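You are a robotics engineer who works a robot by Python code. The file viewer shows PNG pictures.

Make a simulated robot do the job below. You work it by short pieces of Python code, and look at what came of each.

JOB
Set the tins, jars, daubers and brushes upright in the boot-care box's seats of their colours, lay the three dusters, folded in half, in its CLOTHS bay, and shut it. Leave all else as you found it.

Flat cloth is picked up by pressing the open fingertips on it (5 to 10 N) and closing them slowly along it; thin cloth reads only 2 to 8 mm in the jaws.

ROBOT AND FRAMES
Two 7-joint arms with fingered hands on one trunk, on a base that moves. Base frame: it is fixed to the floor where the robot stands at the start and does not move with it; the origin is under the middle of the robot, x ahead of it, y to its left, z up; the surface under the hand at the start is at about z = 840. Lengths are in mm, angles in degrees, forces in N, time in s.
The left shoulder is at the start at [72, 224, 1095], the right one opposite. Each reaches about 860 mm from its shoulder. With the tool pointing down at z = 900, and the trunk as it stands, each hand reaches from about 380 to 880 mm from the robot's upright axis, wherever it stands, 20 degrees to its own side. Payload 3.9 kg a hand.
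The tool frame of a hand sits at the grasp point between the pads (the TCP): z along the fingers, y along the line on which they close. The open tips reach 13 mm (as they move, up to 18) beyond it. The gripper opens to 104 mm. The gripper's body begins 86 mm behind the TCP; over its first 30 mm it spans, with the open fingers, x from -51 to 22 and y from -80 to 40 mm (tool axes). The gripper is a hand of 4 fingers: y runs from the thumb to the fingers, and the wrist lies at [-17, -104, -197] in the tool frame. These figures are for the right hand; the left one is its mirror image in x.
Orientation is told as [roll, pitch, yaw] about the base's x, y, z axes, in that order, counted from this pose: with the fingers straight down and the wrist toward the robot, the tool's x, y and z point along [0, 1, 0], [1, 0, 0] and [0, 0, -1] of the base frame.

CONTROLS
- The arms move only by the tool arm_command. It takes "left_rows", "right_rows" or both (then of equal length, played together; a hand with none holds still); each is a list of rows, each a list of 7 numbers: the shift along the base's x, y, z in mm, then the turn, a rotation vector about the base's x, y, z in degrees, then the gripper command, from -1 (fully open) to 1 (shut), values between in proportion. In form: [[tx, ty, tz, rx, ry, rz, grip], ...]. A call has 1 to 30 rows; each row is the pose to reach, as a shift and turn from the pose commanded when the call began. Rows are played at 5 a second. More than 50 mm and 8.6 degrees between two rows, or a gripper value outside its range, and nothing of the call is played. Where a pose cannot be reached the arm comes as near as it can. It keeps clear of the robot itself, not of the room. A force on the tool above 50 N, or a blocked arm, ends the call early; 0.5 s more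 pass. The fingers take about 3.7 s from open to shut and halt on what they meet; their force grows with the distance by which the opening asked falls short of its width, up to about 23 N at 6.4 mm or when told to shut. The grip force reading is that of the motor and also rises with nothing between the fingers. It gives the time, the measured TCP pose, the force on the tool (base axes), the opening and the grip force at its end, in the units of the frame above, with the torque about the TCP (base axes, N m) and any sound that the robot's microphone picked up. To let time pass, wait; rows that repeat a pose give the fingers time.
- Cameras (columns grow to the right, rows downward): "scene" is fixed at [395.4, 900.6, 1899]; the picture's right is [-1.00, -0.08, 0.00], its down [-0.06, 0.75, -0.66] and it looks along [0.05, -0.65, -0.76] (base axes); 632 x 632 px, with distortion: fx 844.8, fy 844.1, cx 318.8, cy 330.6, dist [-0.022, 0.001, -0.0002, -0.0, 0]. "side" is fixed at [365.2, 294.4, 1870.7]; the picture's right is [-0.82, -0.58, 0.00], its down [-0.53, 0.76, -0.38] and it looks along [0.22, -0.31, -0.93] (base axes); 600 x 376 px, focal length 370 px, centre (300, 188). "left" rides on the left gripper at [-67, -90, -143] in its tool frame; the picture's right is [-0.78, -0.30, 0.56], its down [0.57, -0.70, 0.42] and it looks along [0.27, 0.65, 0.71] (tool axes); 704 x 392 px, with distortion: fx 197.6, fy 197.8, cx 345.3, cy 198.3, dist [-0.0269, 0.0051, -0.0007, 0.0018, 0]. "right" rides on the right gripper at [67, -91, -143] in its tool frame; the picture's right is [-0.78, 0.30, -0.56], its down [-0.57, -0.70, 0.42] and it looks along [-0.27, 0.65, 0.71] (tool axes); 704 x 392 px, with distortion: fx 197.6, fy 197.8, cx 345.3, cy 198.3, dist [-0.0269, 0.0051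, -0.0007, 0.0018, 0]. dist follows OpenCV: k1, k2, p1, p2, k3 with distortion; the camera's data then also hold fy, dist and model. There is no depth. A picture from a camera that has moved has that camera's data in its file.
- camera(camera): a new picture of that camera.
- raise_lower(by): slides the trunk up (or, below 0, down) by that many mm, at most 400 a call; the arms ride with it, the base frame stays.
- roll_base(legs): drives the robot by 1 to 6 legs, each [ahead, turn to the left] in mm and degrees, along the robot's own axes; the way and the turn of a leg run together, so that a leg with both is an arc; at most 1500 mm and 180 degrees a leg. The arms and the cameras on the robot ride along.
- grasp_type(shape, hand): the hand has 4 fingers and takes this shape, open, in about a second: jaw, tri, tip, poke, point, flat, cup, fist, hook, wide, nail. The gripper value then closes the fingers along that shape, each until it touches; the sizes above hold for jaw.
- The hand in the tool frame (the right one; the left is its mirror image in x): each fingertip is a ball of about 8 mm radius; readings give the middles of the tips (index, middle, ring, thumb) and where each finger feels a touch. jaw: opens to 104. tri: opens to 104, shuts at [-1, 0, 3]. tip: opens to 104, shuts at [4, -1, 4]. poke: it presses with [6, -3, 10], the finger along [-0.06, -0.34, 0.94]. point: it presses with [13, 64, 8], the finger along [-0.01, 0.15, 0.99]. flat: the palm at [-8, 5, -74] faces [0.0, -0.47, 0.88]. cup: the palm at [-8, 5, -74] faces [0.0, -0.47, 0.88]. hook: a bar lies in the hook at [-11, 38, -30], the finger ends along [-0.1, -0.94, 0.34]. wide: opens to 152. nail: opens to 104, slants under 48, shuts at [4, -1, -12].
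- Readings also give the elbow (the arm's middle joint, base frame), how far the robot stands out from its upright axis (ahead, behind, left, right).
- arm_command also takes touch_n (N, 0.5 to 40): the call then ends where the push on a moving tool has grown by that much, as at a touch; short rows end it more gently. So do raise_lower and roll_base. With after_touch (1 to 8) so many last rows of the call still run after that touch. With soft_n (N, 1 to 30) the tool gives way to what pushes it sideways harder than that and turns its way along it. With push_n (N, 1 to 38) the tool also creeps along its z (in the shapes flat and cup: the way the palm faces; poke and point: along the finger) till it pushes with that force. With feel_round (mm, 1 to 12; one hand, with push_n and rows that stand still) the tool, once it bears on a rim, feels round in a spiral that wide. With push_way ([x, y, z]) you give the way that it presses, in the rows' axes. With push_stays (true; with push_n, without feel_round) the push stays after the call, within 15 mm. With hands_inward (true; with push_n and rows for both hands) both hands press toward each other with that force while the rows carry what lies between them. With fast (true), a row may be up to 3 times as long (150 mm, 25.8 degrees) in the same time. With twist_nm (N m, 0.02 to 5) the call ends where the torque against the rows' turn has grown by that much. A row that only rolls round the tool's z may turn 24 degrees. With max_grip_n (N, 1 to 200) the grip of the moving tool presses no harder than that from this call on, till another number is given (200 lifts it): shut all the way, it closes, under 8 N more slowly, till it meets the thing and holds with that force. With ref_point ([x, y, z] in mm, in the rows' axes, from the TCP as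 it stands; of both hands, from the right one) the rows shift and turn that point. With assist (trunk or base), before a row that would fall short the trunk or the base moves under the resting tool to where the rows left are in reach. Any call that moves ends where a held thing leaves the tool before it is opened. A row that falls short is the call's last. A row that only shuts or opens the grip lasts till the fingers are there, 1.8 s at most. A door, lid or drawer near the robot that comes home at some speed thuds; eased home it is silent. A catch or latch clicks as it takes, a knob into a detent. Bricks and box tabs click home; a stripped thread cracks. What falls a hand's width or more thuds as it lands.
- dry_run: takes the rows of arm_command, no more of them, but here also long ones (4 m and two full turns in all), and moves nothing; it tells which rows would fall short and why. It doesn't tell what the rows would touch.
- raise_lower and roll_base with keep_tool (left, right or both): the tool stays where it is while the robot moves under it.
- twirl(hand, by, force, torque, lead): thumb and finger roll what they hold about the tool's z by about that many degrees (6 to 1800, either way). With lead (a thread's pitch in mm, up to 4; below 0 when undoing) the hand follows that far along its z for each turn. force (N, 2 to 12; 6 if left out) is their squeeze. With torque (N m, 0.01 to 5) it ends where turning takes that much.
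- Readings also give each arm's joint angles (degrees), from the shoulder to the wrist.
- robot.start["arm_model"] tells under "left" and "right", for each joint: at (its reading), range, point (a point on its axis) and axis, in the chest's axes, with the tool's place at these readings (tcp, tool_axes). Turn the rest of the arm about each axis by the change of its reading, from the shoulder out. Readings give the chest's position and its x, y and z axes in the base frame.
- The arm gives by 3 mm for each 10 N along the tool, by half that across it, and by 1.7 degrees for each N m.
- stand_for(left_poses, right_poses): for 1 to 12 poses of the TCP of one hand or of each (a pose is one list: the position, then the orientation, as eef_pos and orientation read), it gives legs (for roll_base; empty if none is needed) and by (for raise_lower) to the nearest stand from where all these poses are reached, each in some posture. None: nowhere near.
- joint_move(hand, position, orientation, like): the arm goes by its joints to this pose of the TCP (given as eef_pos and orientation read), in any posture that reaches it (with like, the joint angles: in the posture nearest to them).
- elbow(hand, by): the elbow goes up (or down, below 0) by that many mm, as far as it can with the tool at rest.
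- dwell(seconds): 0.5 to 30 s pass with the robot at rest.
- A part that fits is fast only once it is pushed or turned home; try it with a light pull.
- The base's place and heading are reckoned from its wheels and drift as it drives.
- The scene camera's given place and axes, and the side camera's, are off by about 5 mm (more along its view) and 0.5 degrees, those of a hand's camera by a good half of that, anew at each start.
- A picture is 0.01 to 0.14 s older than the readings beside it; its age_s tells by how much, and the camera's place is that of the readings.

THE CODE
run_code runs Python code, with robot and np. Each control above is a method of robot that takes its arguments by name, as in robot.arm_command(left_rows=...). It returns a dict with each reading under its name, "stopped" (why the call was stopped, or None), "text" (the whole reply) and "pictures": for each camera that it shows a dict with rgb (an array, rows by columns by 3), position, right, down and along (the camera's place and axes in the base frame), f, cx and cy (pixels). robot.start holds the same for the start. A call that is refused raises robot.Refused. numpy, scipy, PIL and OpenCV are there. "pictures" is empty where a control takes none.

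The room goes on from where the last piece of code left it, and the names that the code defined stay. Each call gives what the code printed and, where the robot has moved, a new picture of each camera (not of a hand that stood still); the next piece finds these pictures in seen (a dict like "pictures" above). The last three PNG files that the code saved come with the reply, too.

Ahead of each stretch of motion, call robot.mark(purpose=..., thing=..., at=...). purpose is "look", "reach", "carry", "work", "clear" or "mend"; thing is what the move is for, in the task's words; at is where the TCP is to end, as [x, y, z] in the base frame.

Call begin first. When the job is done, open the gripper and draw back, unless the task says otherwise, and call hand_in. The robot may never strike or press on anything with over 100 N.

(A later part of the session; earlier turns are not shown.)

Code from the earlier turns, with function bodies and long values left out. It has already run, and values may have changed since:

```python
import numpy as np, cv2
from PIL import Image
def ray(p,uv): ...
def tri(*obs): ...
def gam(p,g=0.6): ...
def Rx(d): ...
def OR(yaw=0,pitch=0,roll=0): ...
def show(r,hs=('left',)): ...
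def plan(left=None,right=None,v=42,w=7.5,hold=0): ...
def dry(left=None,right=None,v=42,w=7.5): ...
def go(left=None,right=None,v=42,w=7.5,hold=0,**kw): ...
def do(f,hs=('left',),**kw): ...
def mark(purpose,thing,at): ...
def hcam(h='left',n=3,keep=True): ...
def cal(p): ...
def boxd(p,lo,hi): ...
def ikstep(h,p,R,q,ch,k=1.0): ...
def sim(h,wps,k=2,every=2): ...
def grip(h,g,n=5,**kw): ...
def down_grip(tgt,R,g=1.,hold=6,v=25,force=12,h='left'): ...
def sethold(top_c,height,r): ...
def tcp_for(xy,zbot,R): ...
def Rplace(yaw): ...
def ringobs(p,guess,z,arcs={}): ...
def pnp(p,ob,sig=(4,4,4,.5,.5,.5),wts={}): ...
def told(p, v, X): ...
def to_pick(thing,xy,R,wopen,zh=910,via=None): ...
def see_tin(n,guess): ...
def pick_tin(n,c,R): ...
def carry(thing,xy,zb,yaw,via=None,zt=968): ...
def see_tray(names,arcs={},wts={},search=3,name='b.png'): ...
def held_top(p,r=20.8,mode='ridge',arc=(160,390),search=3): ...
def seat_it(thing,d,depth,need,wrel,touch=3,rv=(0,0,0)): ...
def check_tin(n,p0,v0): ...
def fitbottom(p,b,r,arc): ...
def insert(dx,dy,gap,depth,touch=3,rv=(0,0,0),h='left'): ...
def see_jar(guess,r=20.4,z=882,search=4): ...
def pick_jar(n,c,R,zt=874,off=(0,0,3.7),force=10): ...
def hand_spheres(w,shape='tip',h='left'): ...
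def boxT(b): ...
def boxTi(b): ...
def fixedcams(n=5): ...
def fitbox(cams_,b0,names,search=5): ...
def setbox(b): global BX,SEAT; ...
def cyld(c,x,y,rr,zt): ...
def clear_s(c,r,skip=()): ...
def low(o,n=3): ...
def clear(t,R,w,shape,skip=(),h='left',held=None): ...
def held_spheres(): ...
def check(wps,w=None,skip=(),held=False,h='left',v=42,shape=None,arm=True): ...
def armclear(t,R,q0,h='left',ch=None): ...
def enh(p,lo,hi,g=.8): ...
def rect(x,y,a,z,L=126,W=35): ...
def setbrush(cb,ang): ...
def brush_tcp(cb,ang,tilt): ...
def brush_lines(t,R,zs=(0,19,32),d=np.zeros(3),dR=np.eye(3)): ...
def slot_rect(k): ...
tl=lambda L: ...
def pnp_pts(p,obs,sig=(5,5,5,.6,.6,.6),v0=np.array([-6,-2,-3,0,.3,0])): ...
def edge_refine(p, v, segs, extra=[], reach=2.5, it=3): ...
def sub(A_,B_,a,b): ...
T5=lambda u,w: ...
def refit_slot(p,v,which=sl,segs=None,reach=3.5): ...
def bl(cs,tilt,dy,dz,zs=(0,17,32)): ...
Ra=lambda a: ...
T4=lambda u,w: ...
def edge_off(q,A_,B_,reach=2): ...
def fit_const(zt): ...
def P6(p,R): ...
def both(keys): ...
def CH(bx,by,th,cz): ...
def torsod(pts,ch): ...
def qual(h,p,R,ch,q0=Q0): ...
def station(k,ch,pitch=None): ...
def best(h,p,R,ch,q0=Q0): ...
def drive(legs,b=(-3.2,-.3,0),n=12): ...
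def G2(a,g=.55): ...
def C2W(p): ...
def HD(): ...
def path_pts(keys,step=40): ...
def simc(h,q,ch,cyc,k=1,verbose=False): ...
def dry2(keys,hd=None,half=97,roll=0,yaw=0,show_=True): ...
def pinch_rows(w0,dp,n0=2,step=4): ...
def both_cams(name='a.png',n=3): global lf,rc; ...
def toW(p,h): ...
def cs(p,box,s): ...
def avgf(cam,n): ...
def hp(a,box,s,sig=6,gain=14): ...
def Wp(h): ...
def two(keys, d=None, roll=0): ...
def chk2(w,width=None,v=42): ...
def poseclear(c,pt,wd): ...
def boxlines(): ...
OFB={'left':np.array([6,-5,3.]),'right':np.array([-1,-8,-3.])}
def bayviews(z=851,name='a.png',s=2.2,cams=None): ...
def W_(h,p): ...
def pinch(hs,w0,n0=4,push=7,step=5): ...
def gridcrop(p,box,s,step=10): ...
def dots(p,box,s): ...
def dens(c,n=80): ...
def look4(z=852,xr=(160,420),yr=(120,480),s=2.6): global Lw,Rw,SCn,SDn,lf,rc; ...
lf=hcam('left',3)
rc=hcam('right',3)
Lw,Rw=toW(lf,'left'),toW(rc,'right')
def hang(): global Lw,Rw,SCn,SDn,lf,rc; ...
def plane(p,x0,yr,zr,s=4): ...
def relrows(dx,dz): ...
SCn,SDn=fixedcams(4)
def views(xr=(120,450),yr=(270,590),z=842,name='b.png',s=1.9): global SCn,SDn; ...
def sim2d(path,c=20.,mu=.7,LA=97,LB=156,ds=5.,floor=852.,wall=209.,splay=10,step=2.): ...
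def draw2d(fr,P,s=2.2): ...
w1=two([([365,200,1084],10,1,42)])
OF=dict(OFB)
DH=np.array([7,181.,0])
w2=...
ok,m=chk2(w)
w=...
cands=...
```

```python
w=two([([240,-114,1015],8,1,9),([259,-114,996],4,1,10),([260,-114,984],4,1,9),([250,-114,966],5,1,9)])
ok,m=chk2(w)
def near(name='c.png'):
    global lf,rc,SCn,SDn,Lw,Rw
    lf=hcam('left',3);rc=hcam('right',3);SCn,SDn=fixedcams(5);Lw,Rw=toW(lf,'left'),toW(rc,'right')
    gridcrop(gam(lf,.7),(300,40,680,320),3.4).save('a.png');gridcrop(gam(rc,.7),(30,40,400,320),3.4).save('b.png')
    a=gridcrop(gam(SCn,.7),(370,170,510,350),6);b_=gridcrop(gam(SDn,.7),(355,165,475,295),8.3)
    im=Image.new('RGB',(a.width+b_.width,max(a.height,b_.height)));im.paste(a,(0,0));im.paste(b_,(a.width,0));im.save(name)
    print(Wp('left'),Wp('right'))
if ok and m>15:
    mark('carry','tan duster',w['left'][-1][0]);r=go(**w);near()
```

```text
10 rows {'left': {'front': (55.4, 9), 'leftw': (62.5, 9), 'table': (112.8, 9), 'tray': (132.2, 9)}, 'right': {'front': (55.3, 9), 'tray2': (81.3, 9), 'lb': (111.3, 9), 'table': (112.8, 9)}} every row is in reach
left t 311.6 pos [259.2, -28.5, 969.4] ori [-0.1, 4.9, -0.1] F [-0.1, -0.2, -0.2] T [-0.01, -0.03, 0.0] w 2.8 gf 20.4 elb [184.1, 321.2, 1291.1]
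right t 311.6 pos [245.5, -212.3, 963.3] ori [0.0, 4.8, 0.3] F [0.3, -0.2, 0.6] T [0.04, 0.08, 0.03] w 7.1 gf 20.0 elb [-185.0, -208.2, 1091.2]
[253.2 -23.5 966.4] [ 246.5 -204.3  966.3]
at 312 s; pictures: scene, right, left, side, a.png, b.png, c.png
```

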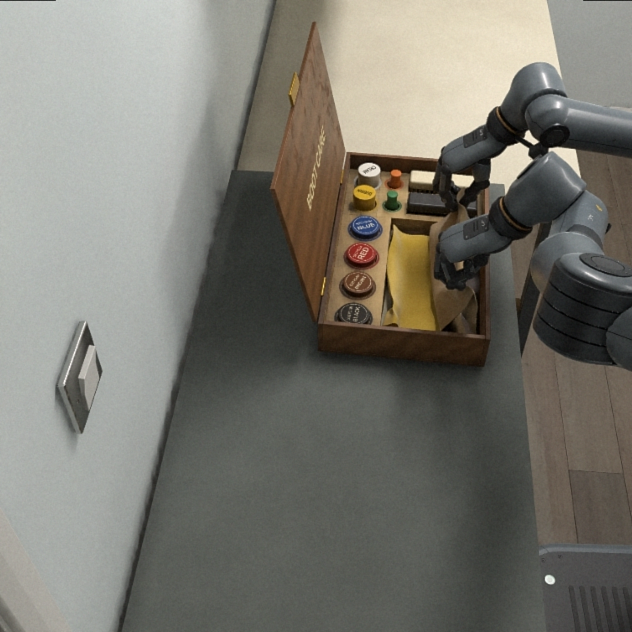

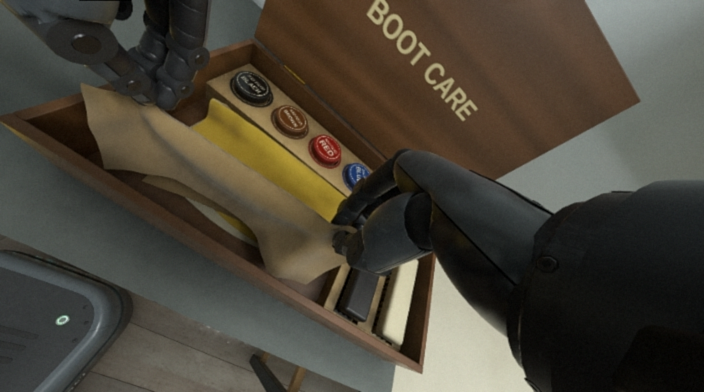

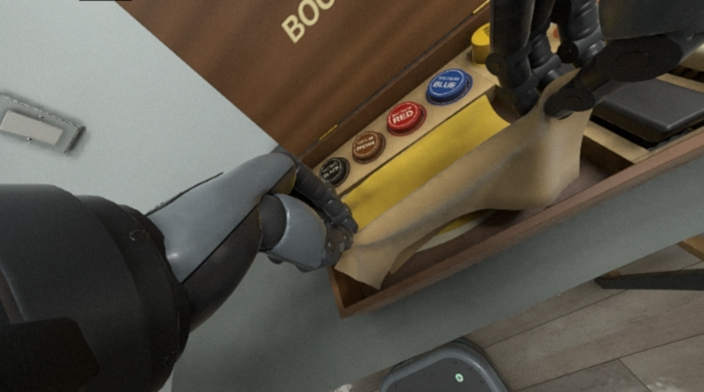

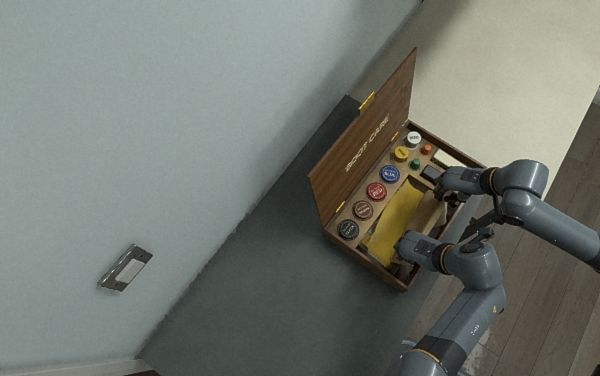

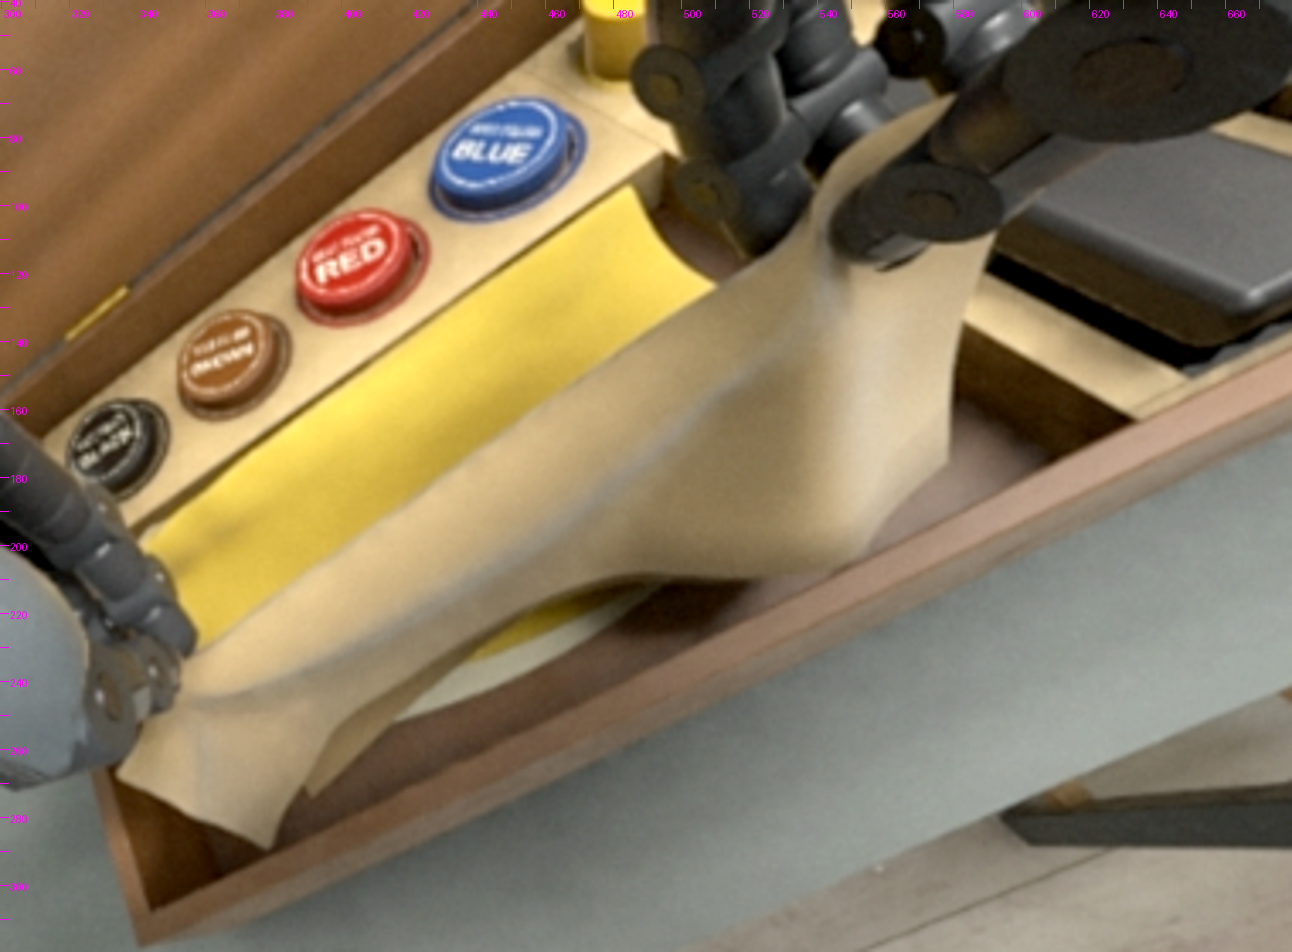

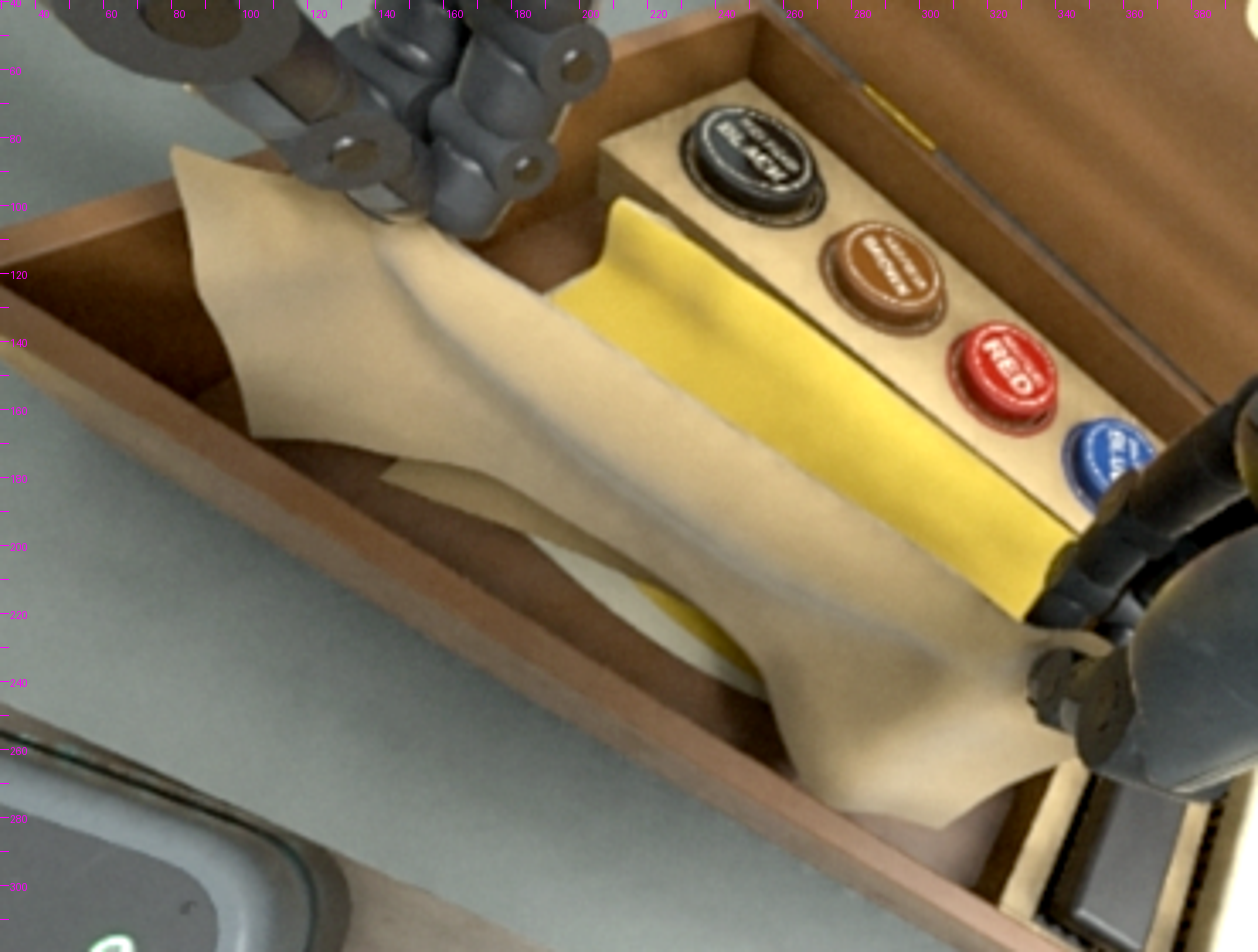

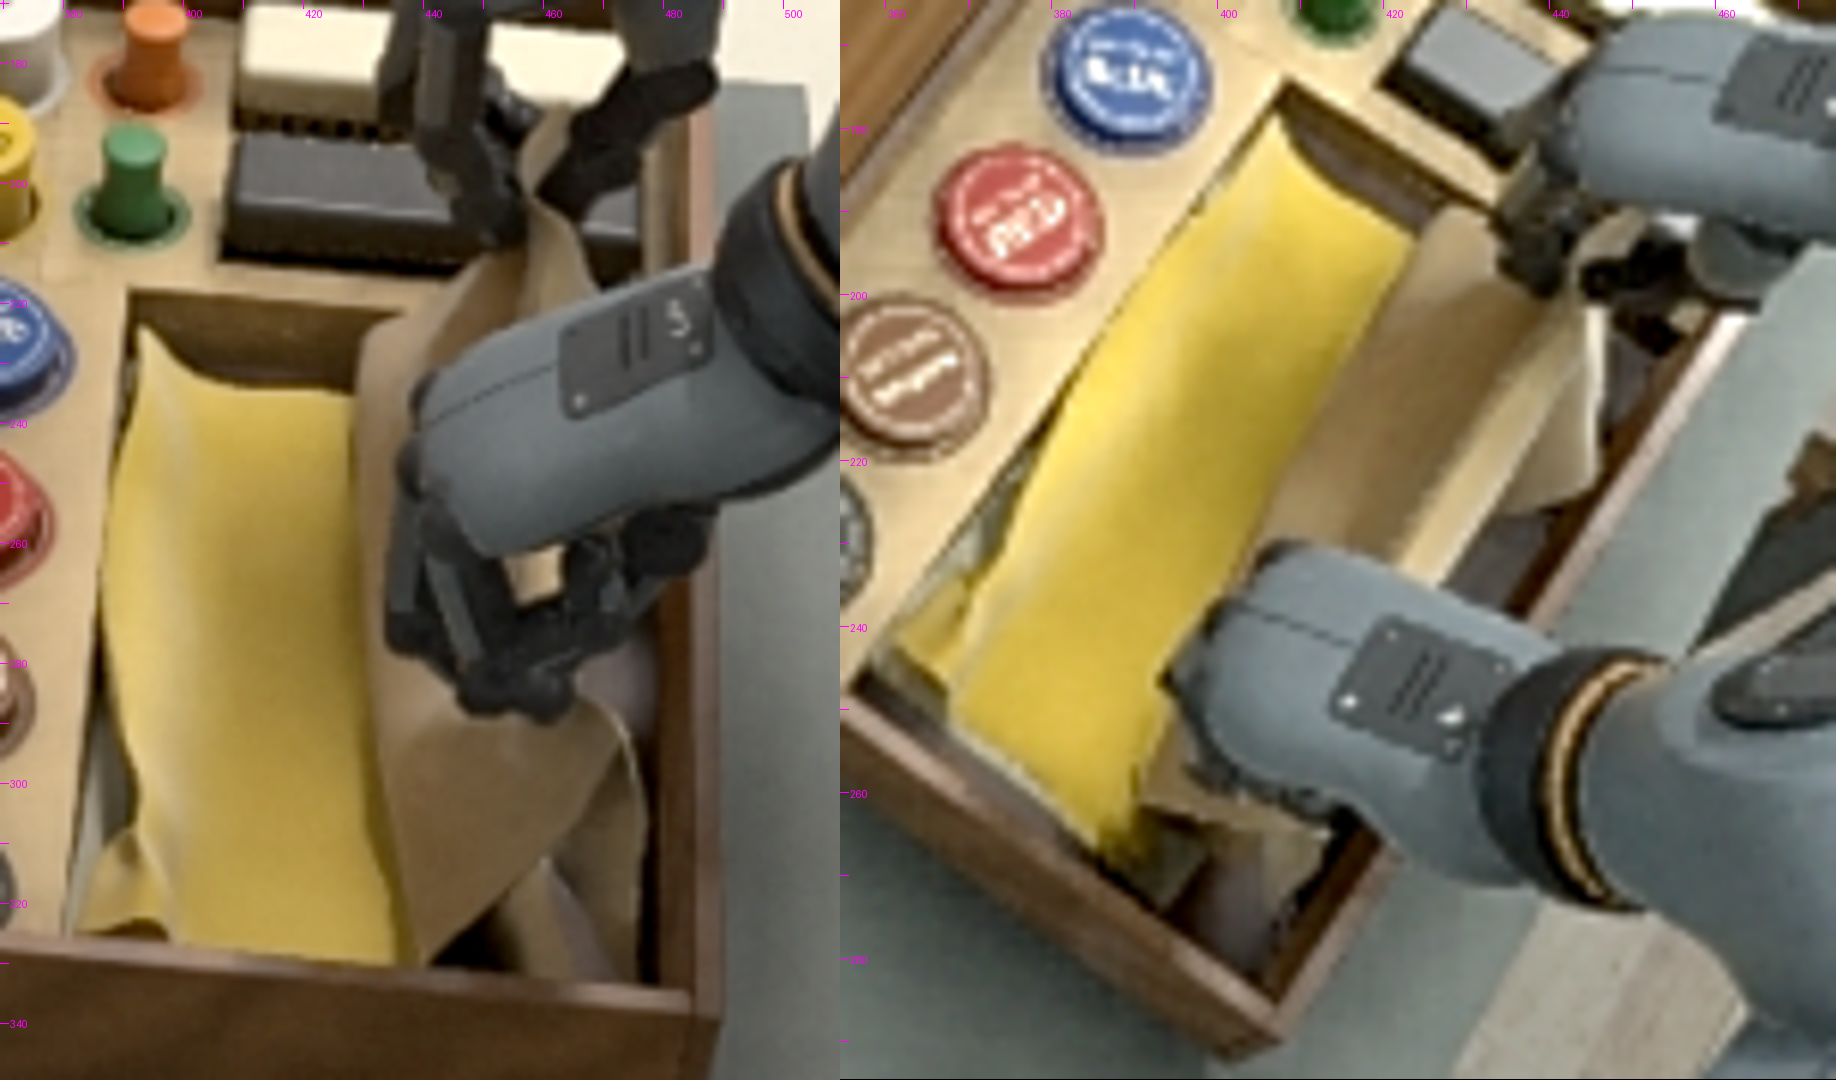

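```python
w=two([([251,-114,958],5,1,9),([269,-114,940],5,1,10),([285,-114,917],4,1,11),([298,-114,893],2,1,9)])
ok,m=chk2(w)
if ok and m>8:
    mark('carry','tan duster',w['left'][-1][0]);r=go(**w);near()
```

```text
12 rows {'left': {'leftw': (14.9, 11), 'table': (40.2, 11), 'front': (49.1, 2), 'tray': (49.7, 11)}, 'right': {'tray2': (17.6, 11), 'table': (40.2, 11), 'front': (49.0, 2), 'tray': (49.1, 11)}} every row is in reach
left t 315.2 pos [308.0, -28.3, 895.2] ori [-0.2, 2.4, 0.0] F [0.0, 0.3, -0.1] T [-0.05, -0.05, -0.01] w 2.8 gf 20.2 elb [172.2, 319.1, 1210.0]
right t 315.2 pos [293.6, -212.7, 890.0] ori [-0.1, 2.3, -0.1] F [-0.1, -0.7, 1.0] T [0.1, 0.06, 0.06] w 7.1 gf 20.3 elb [-152.0, -196.8, 1065.9]
[302.  -23.3 892.2] [ 294.6 -204.7  893. ]
at 315 s; pictures: scene, right, left, side, a.png, b.png, c.png
```

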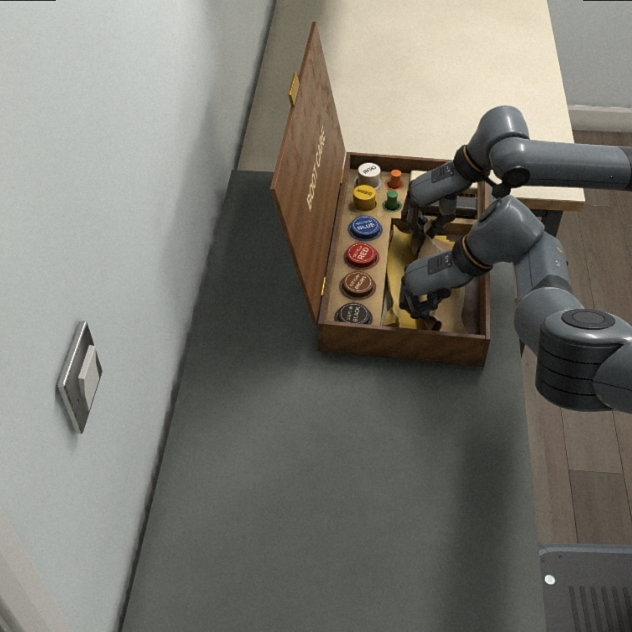

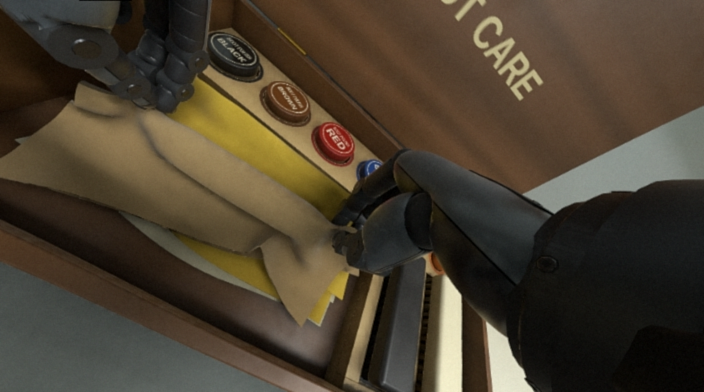

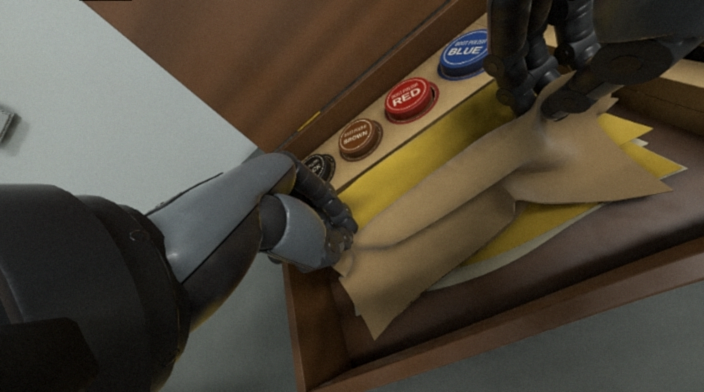

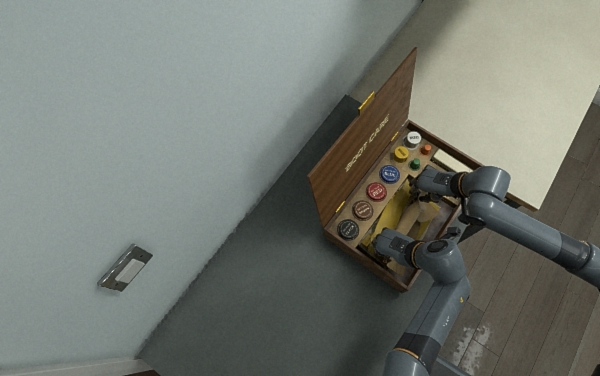

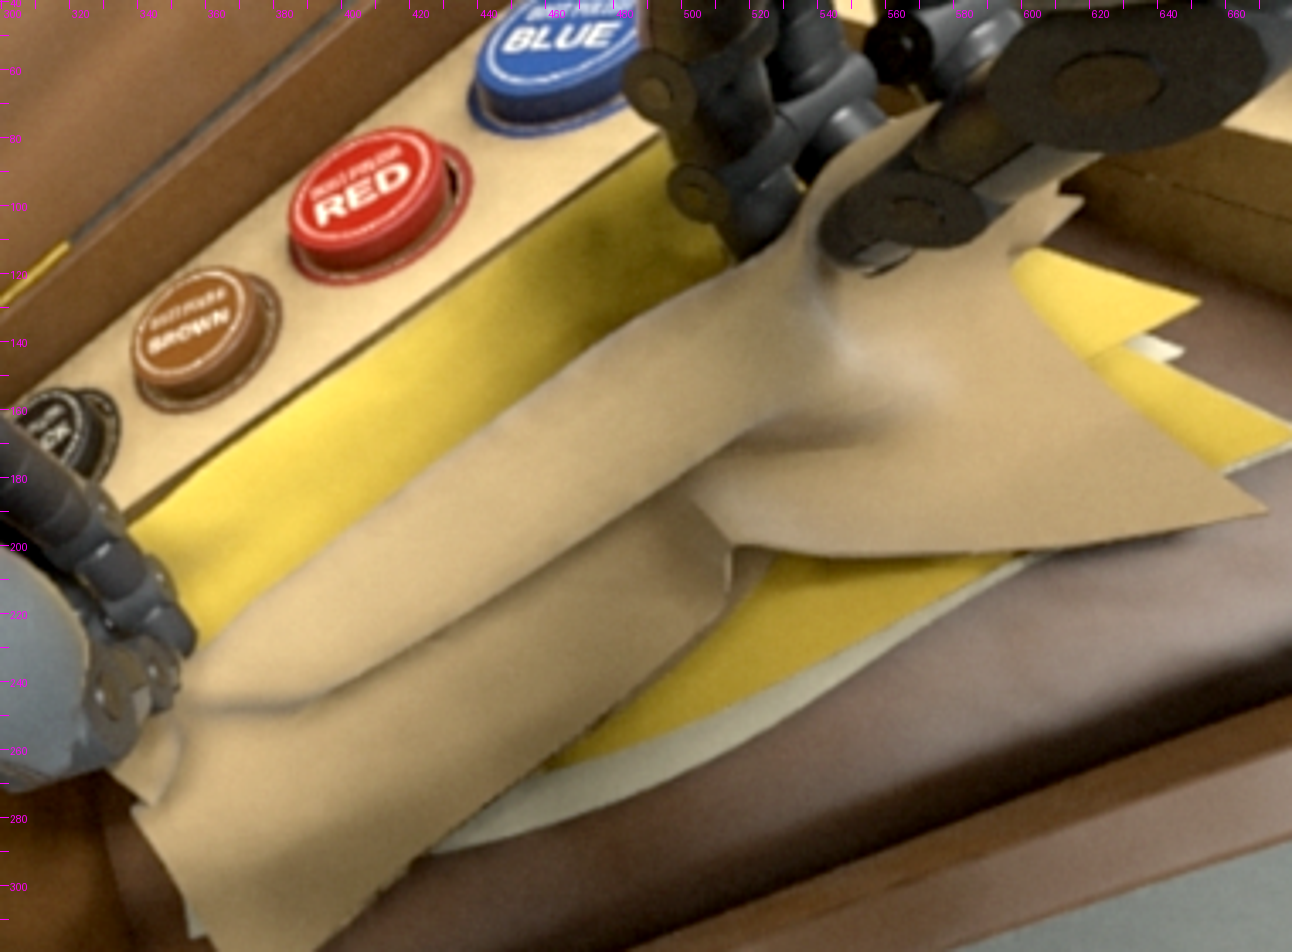

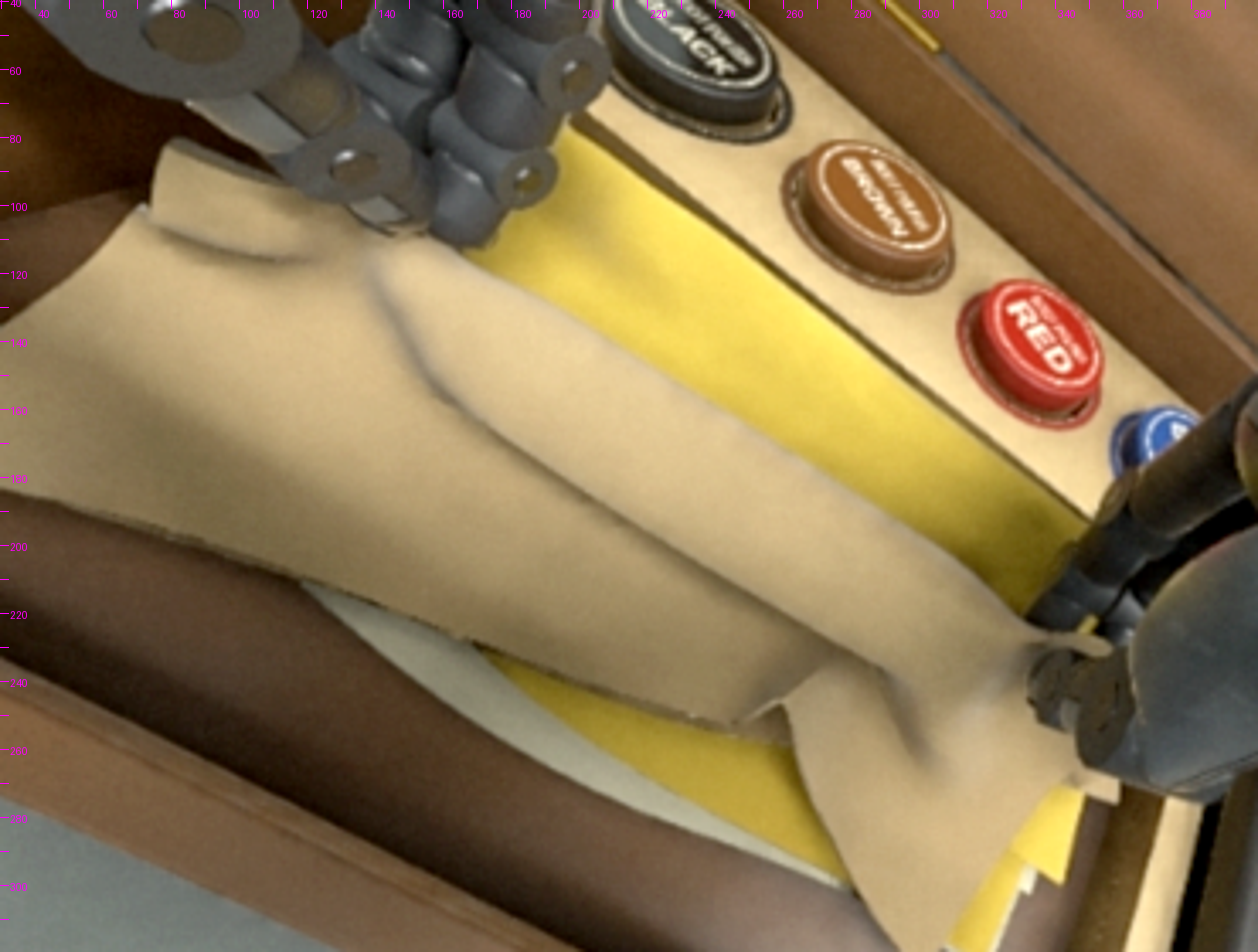

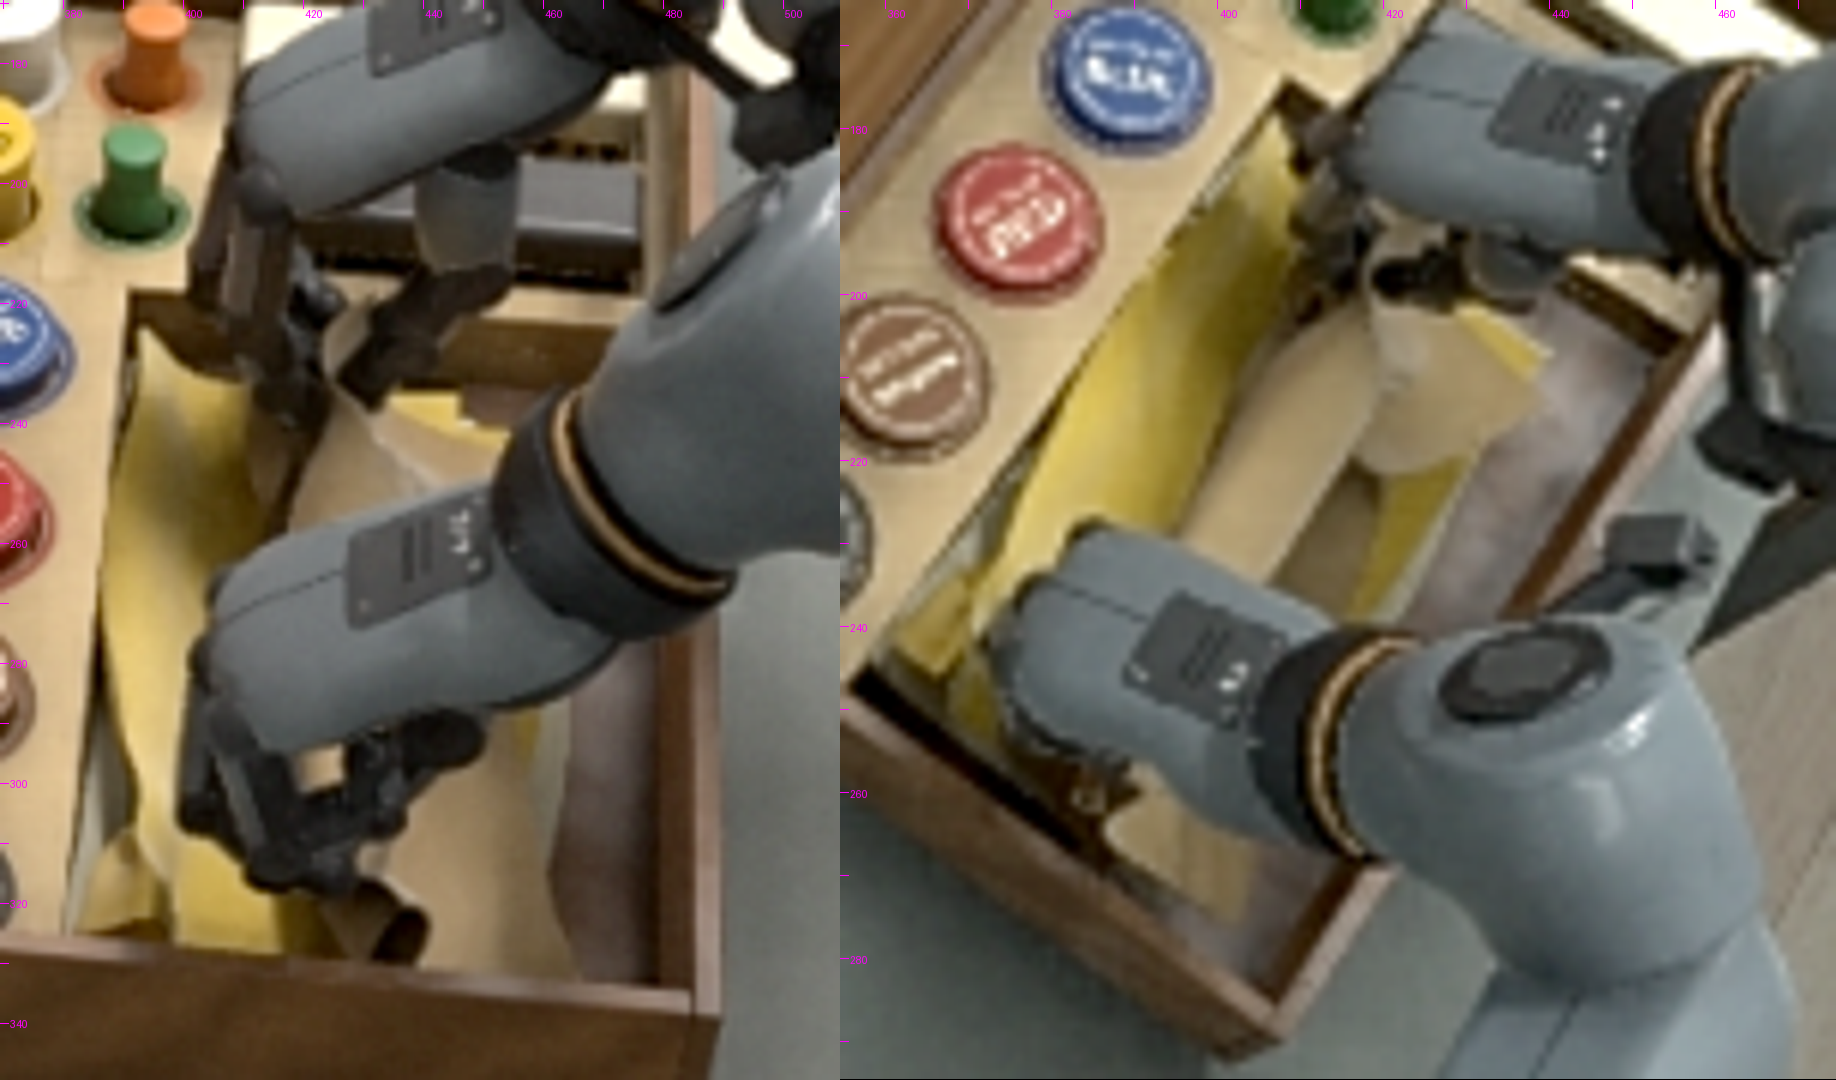

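```python
bayviews(z=855,cams=(Lw,Rw,SDn,SCn))
def onz(p,uv,z):
    c_,v_=ray(p,uv);return (c_+v_*(z-c_[2])/v_[2]).round()
for n,uv in[('A right',(670,190)),('B right',(616,98)),('A left',(375,340)),('mid',(510,220)),('e',(460,265))]:print(n,onz(Lw,uv,854))
for n,uv in[('A right',(303,324)),('B right',(358,276)),('mid',(246,253)),('e',(170,230))]:print(n,onz(Rw,uv,854))
print(tri((Lw,(670,190)),(Rw,(303,324)),(SDn,(438,211))),tri((Lw,(616,98)),(Rw,(358,276))))
```

```text
A right [ 228. -212.  854.]
B right [ 293. -252.  854.]
A left [225.   2. 854.]
mid [ 256. -140.  854.]
e [245. -90. 854.]
A right [ 224. -215.  854.]
B right [ 286. -254.  854.]
mid [ 252. -142.  854.]
e [240. -88. 854.]
(array([ 228.6, -229.3,  826.6]), [1.2, 3.4, 2.3]) (array([ 295.4, -263.6,  840.2]), [3.0, 3.0])
at 315 s; pictures: a.png
```

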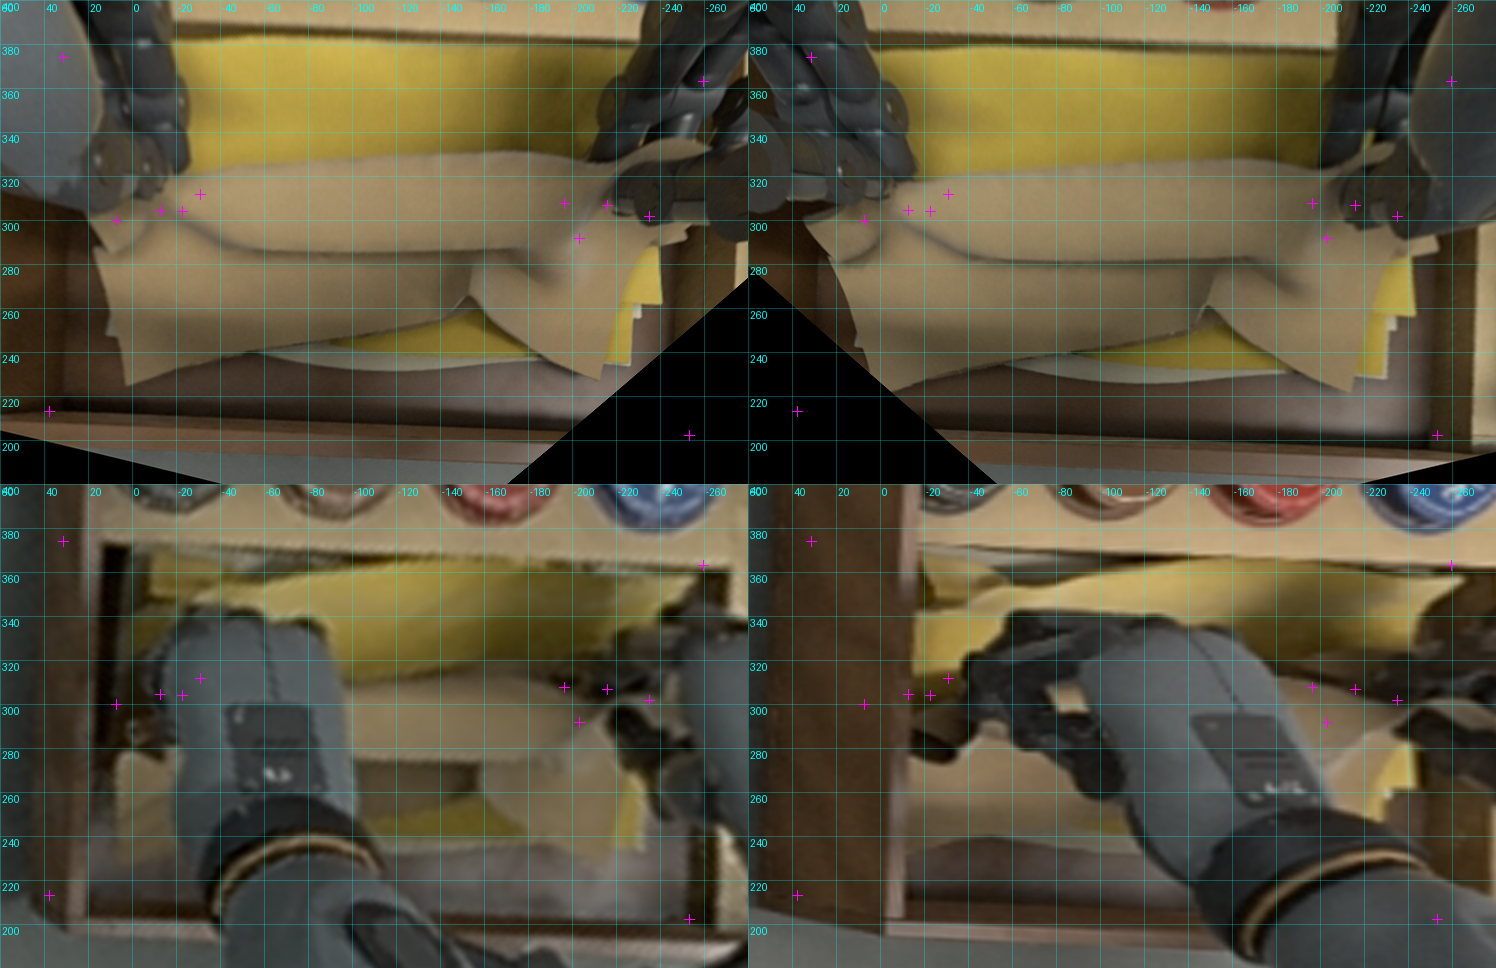

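```python
def twor(keys):
    # keys: (centre, pitch, roll, speed[, dx])
    o={}
    for h,s in(('left',1),('right',-1)):
        o[h]=[(np.array(k[0],float)+s*(Rx(k[2])@np.array([k[4] if len(k)>4 else DH[0],DH[1],0]))/2+OF[h],OR(0,k[1],k[2]),1.,k[3]) for k in keys]
    return o
w=twor([([282,-115,925],3,2,16),([256,-118,968],4,6,20),([241,-120,1000],5,10,16),([238,-120,1015],5,10.5,10)])
ok,m=chk2(w)
if ok and m>8:
    mark('mend','tan duster',w['left'][-1][0]);r=go(**w);near()
```

```text
12 rows {'left': {'leftw': (15.0, 0), 'table': (40.9, 0), 'tray': (50.2, 0), 'front': (51.5, 0)}, 'right': {'tray2': (18.0, 0), 'table': (41.3, 0), 'tray': (50.0, 0), 'front': (51.1, 0)}} every row is in reach
left t 317.9 pos [246.5, -36.0, 1035.1] ori [10.4, 5.1, 0.2] F [-0.1, 0.1, -0.6] T [-0.03, -0.04, -0.01] w 2.8 gf 20.6 elb [170.1, 294.9, 1278.0]
right t 317.9 pos [233.0, -217.4, 995.7] ori [10.3, 4.7, -0.1] F [0.1, -0.6, 0.6] T [0.08, 0.06, 0.04] w 7.1 gf 20.1 elb [-188.9, -209.9, 1097.0]
[ 240.5  -31.  1032.1] [ 234.  -209.4  998.7]
at 319 s; pictures: scene, right, left, side, a.png, b.png, c.png
```

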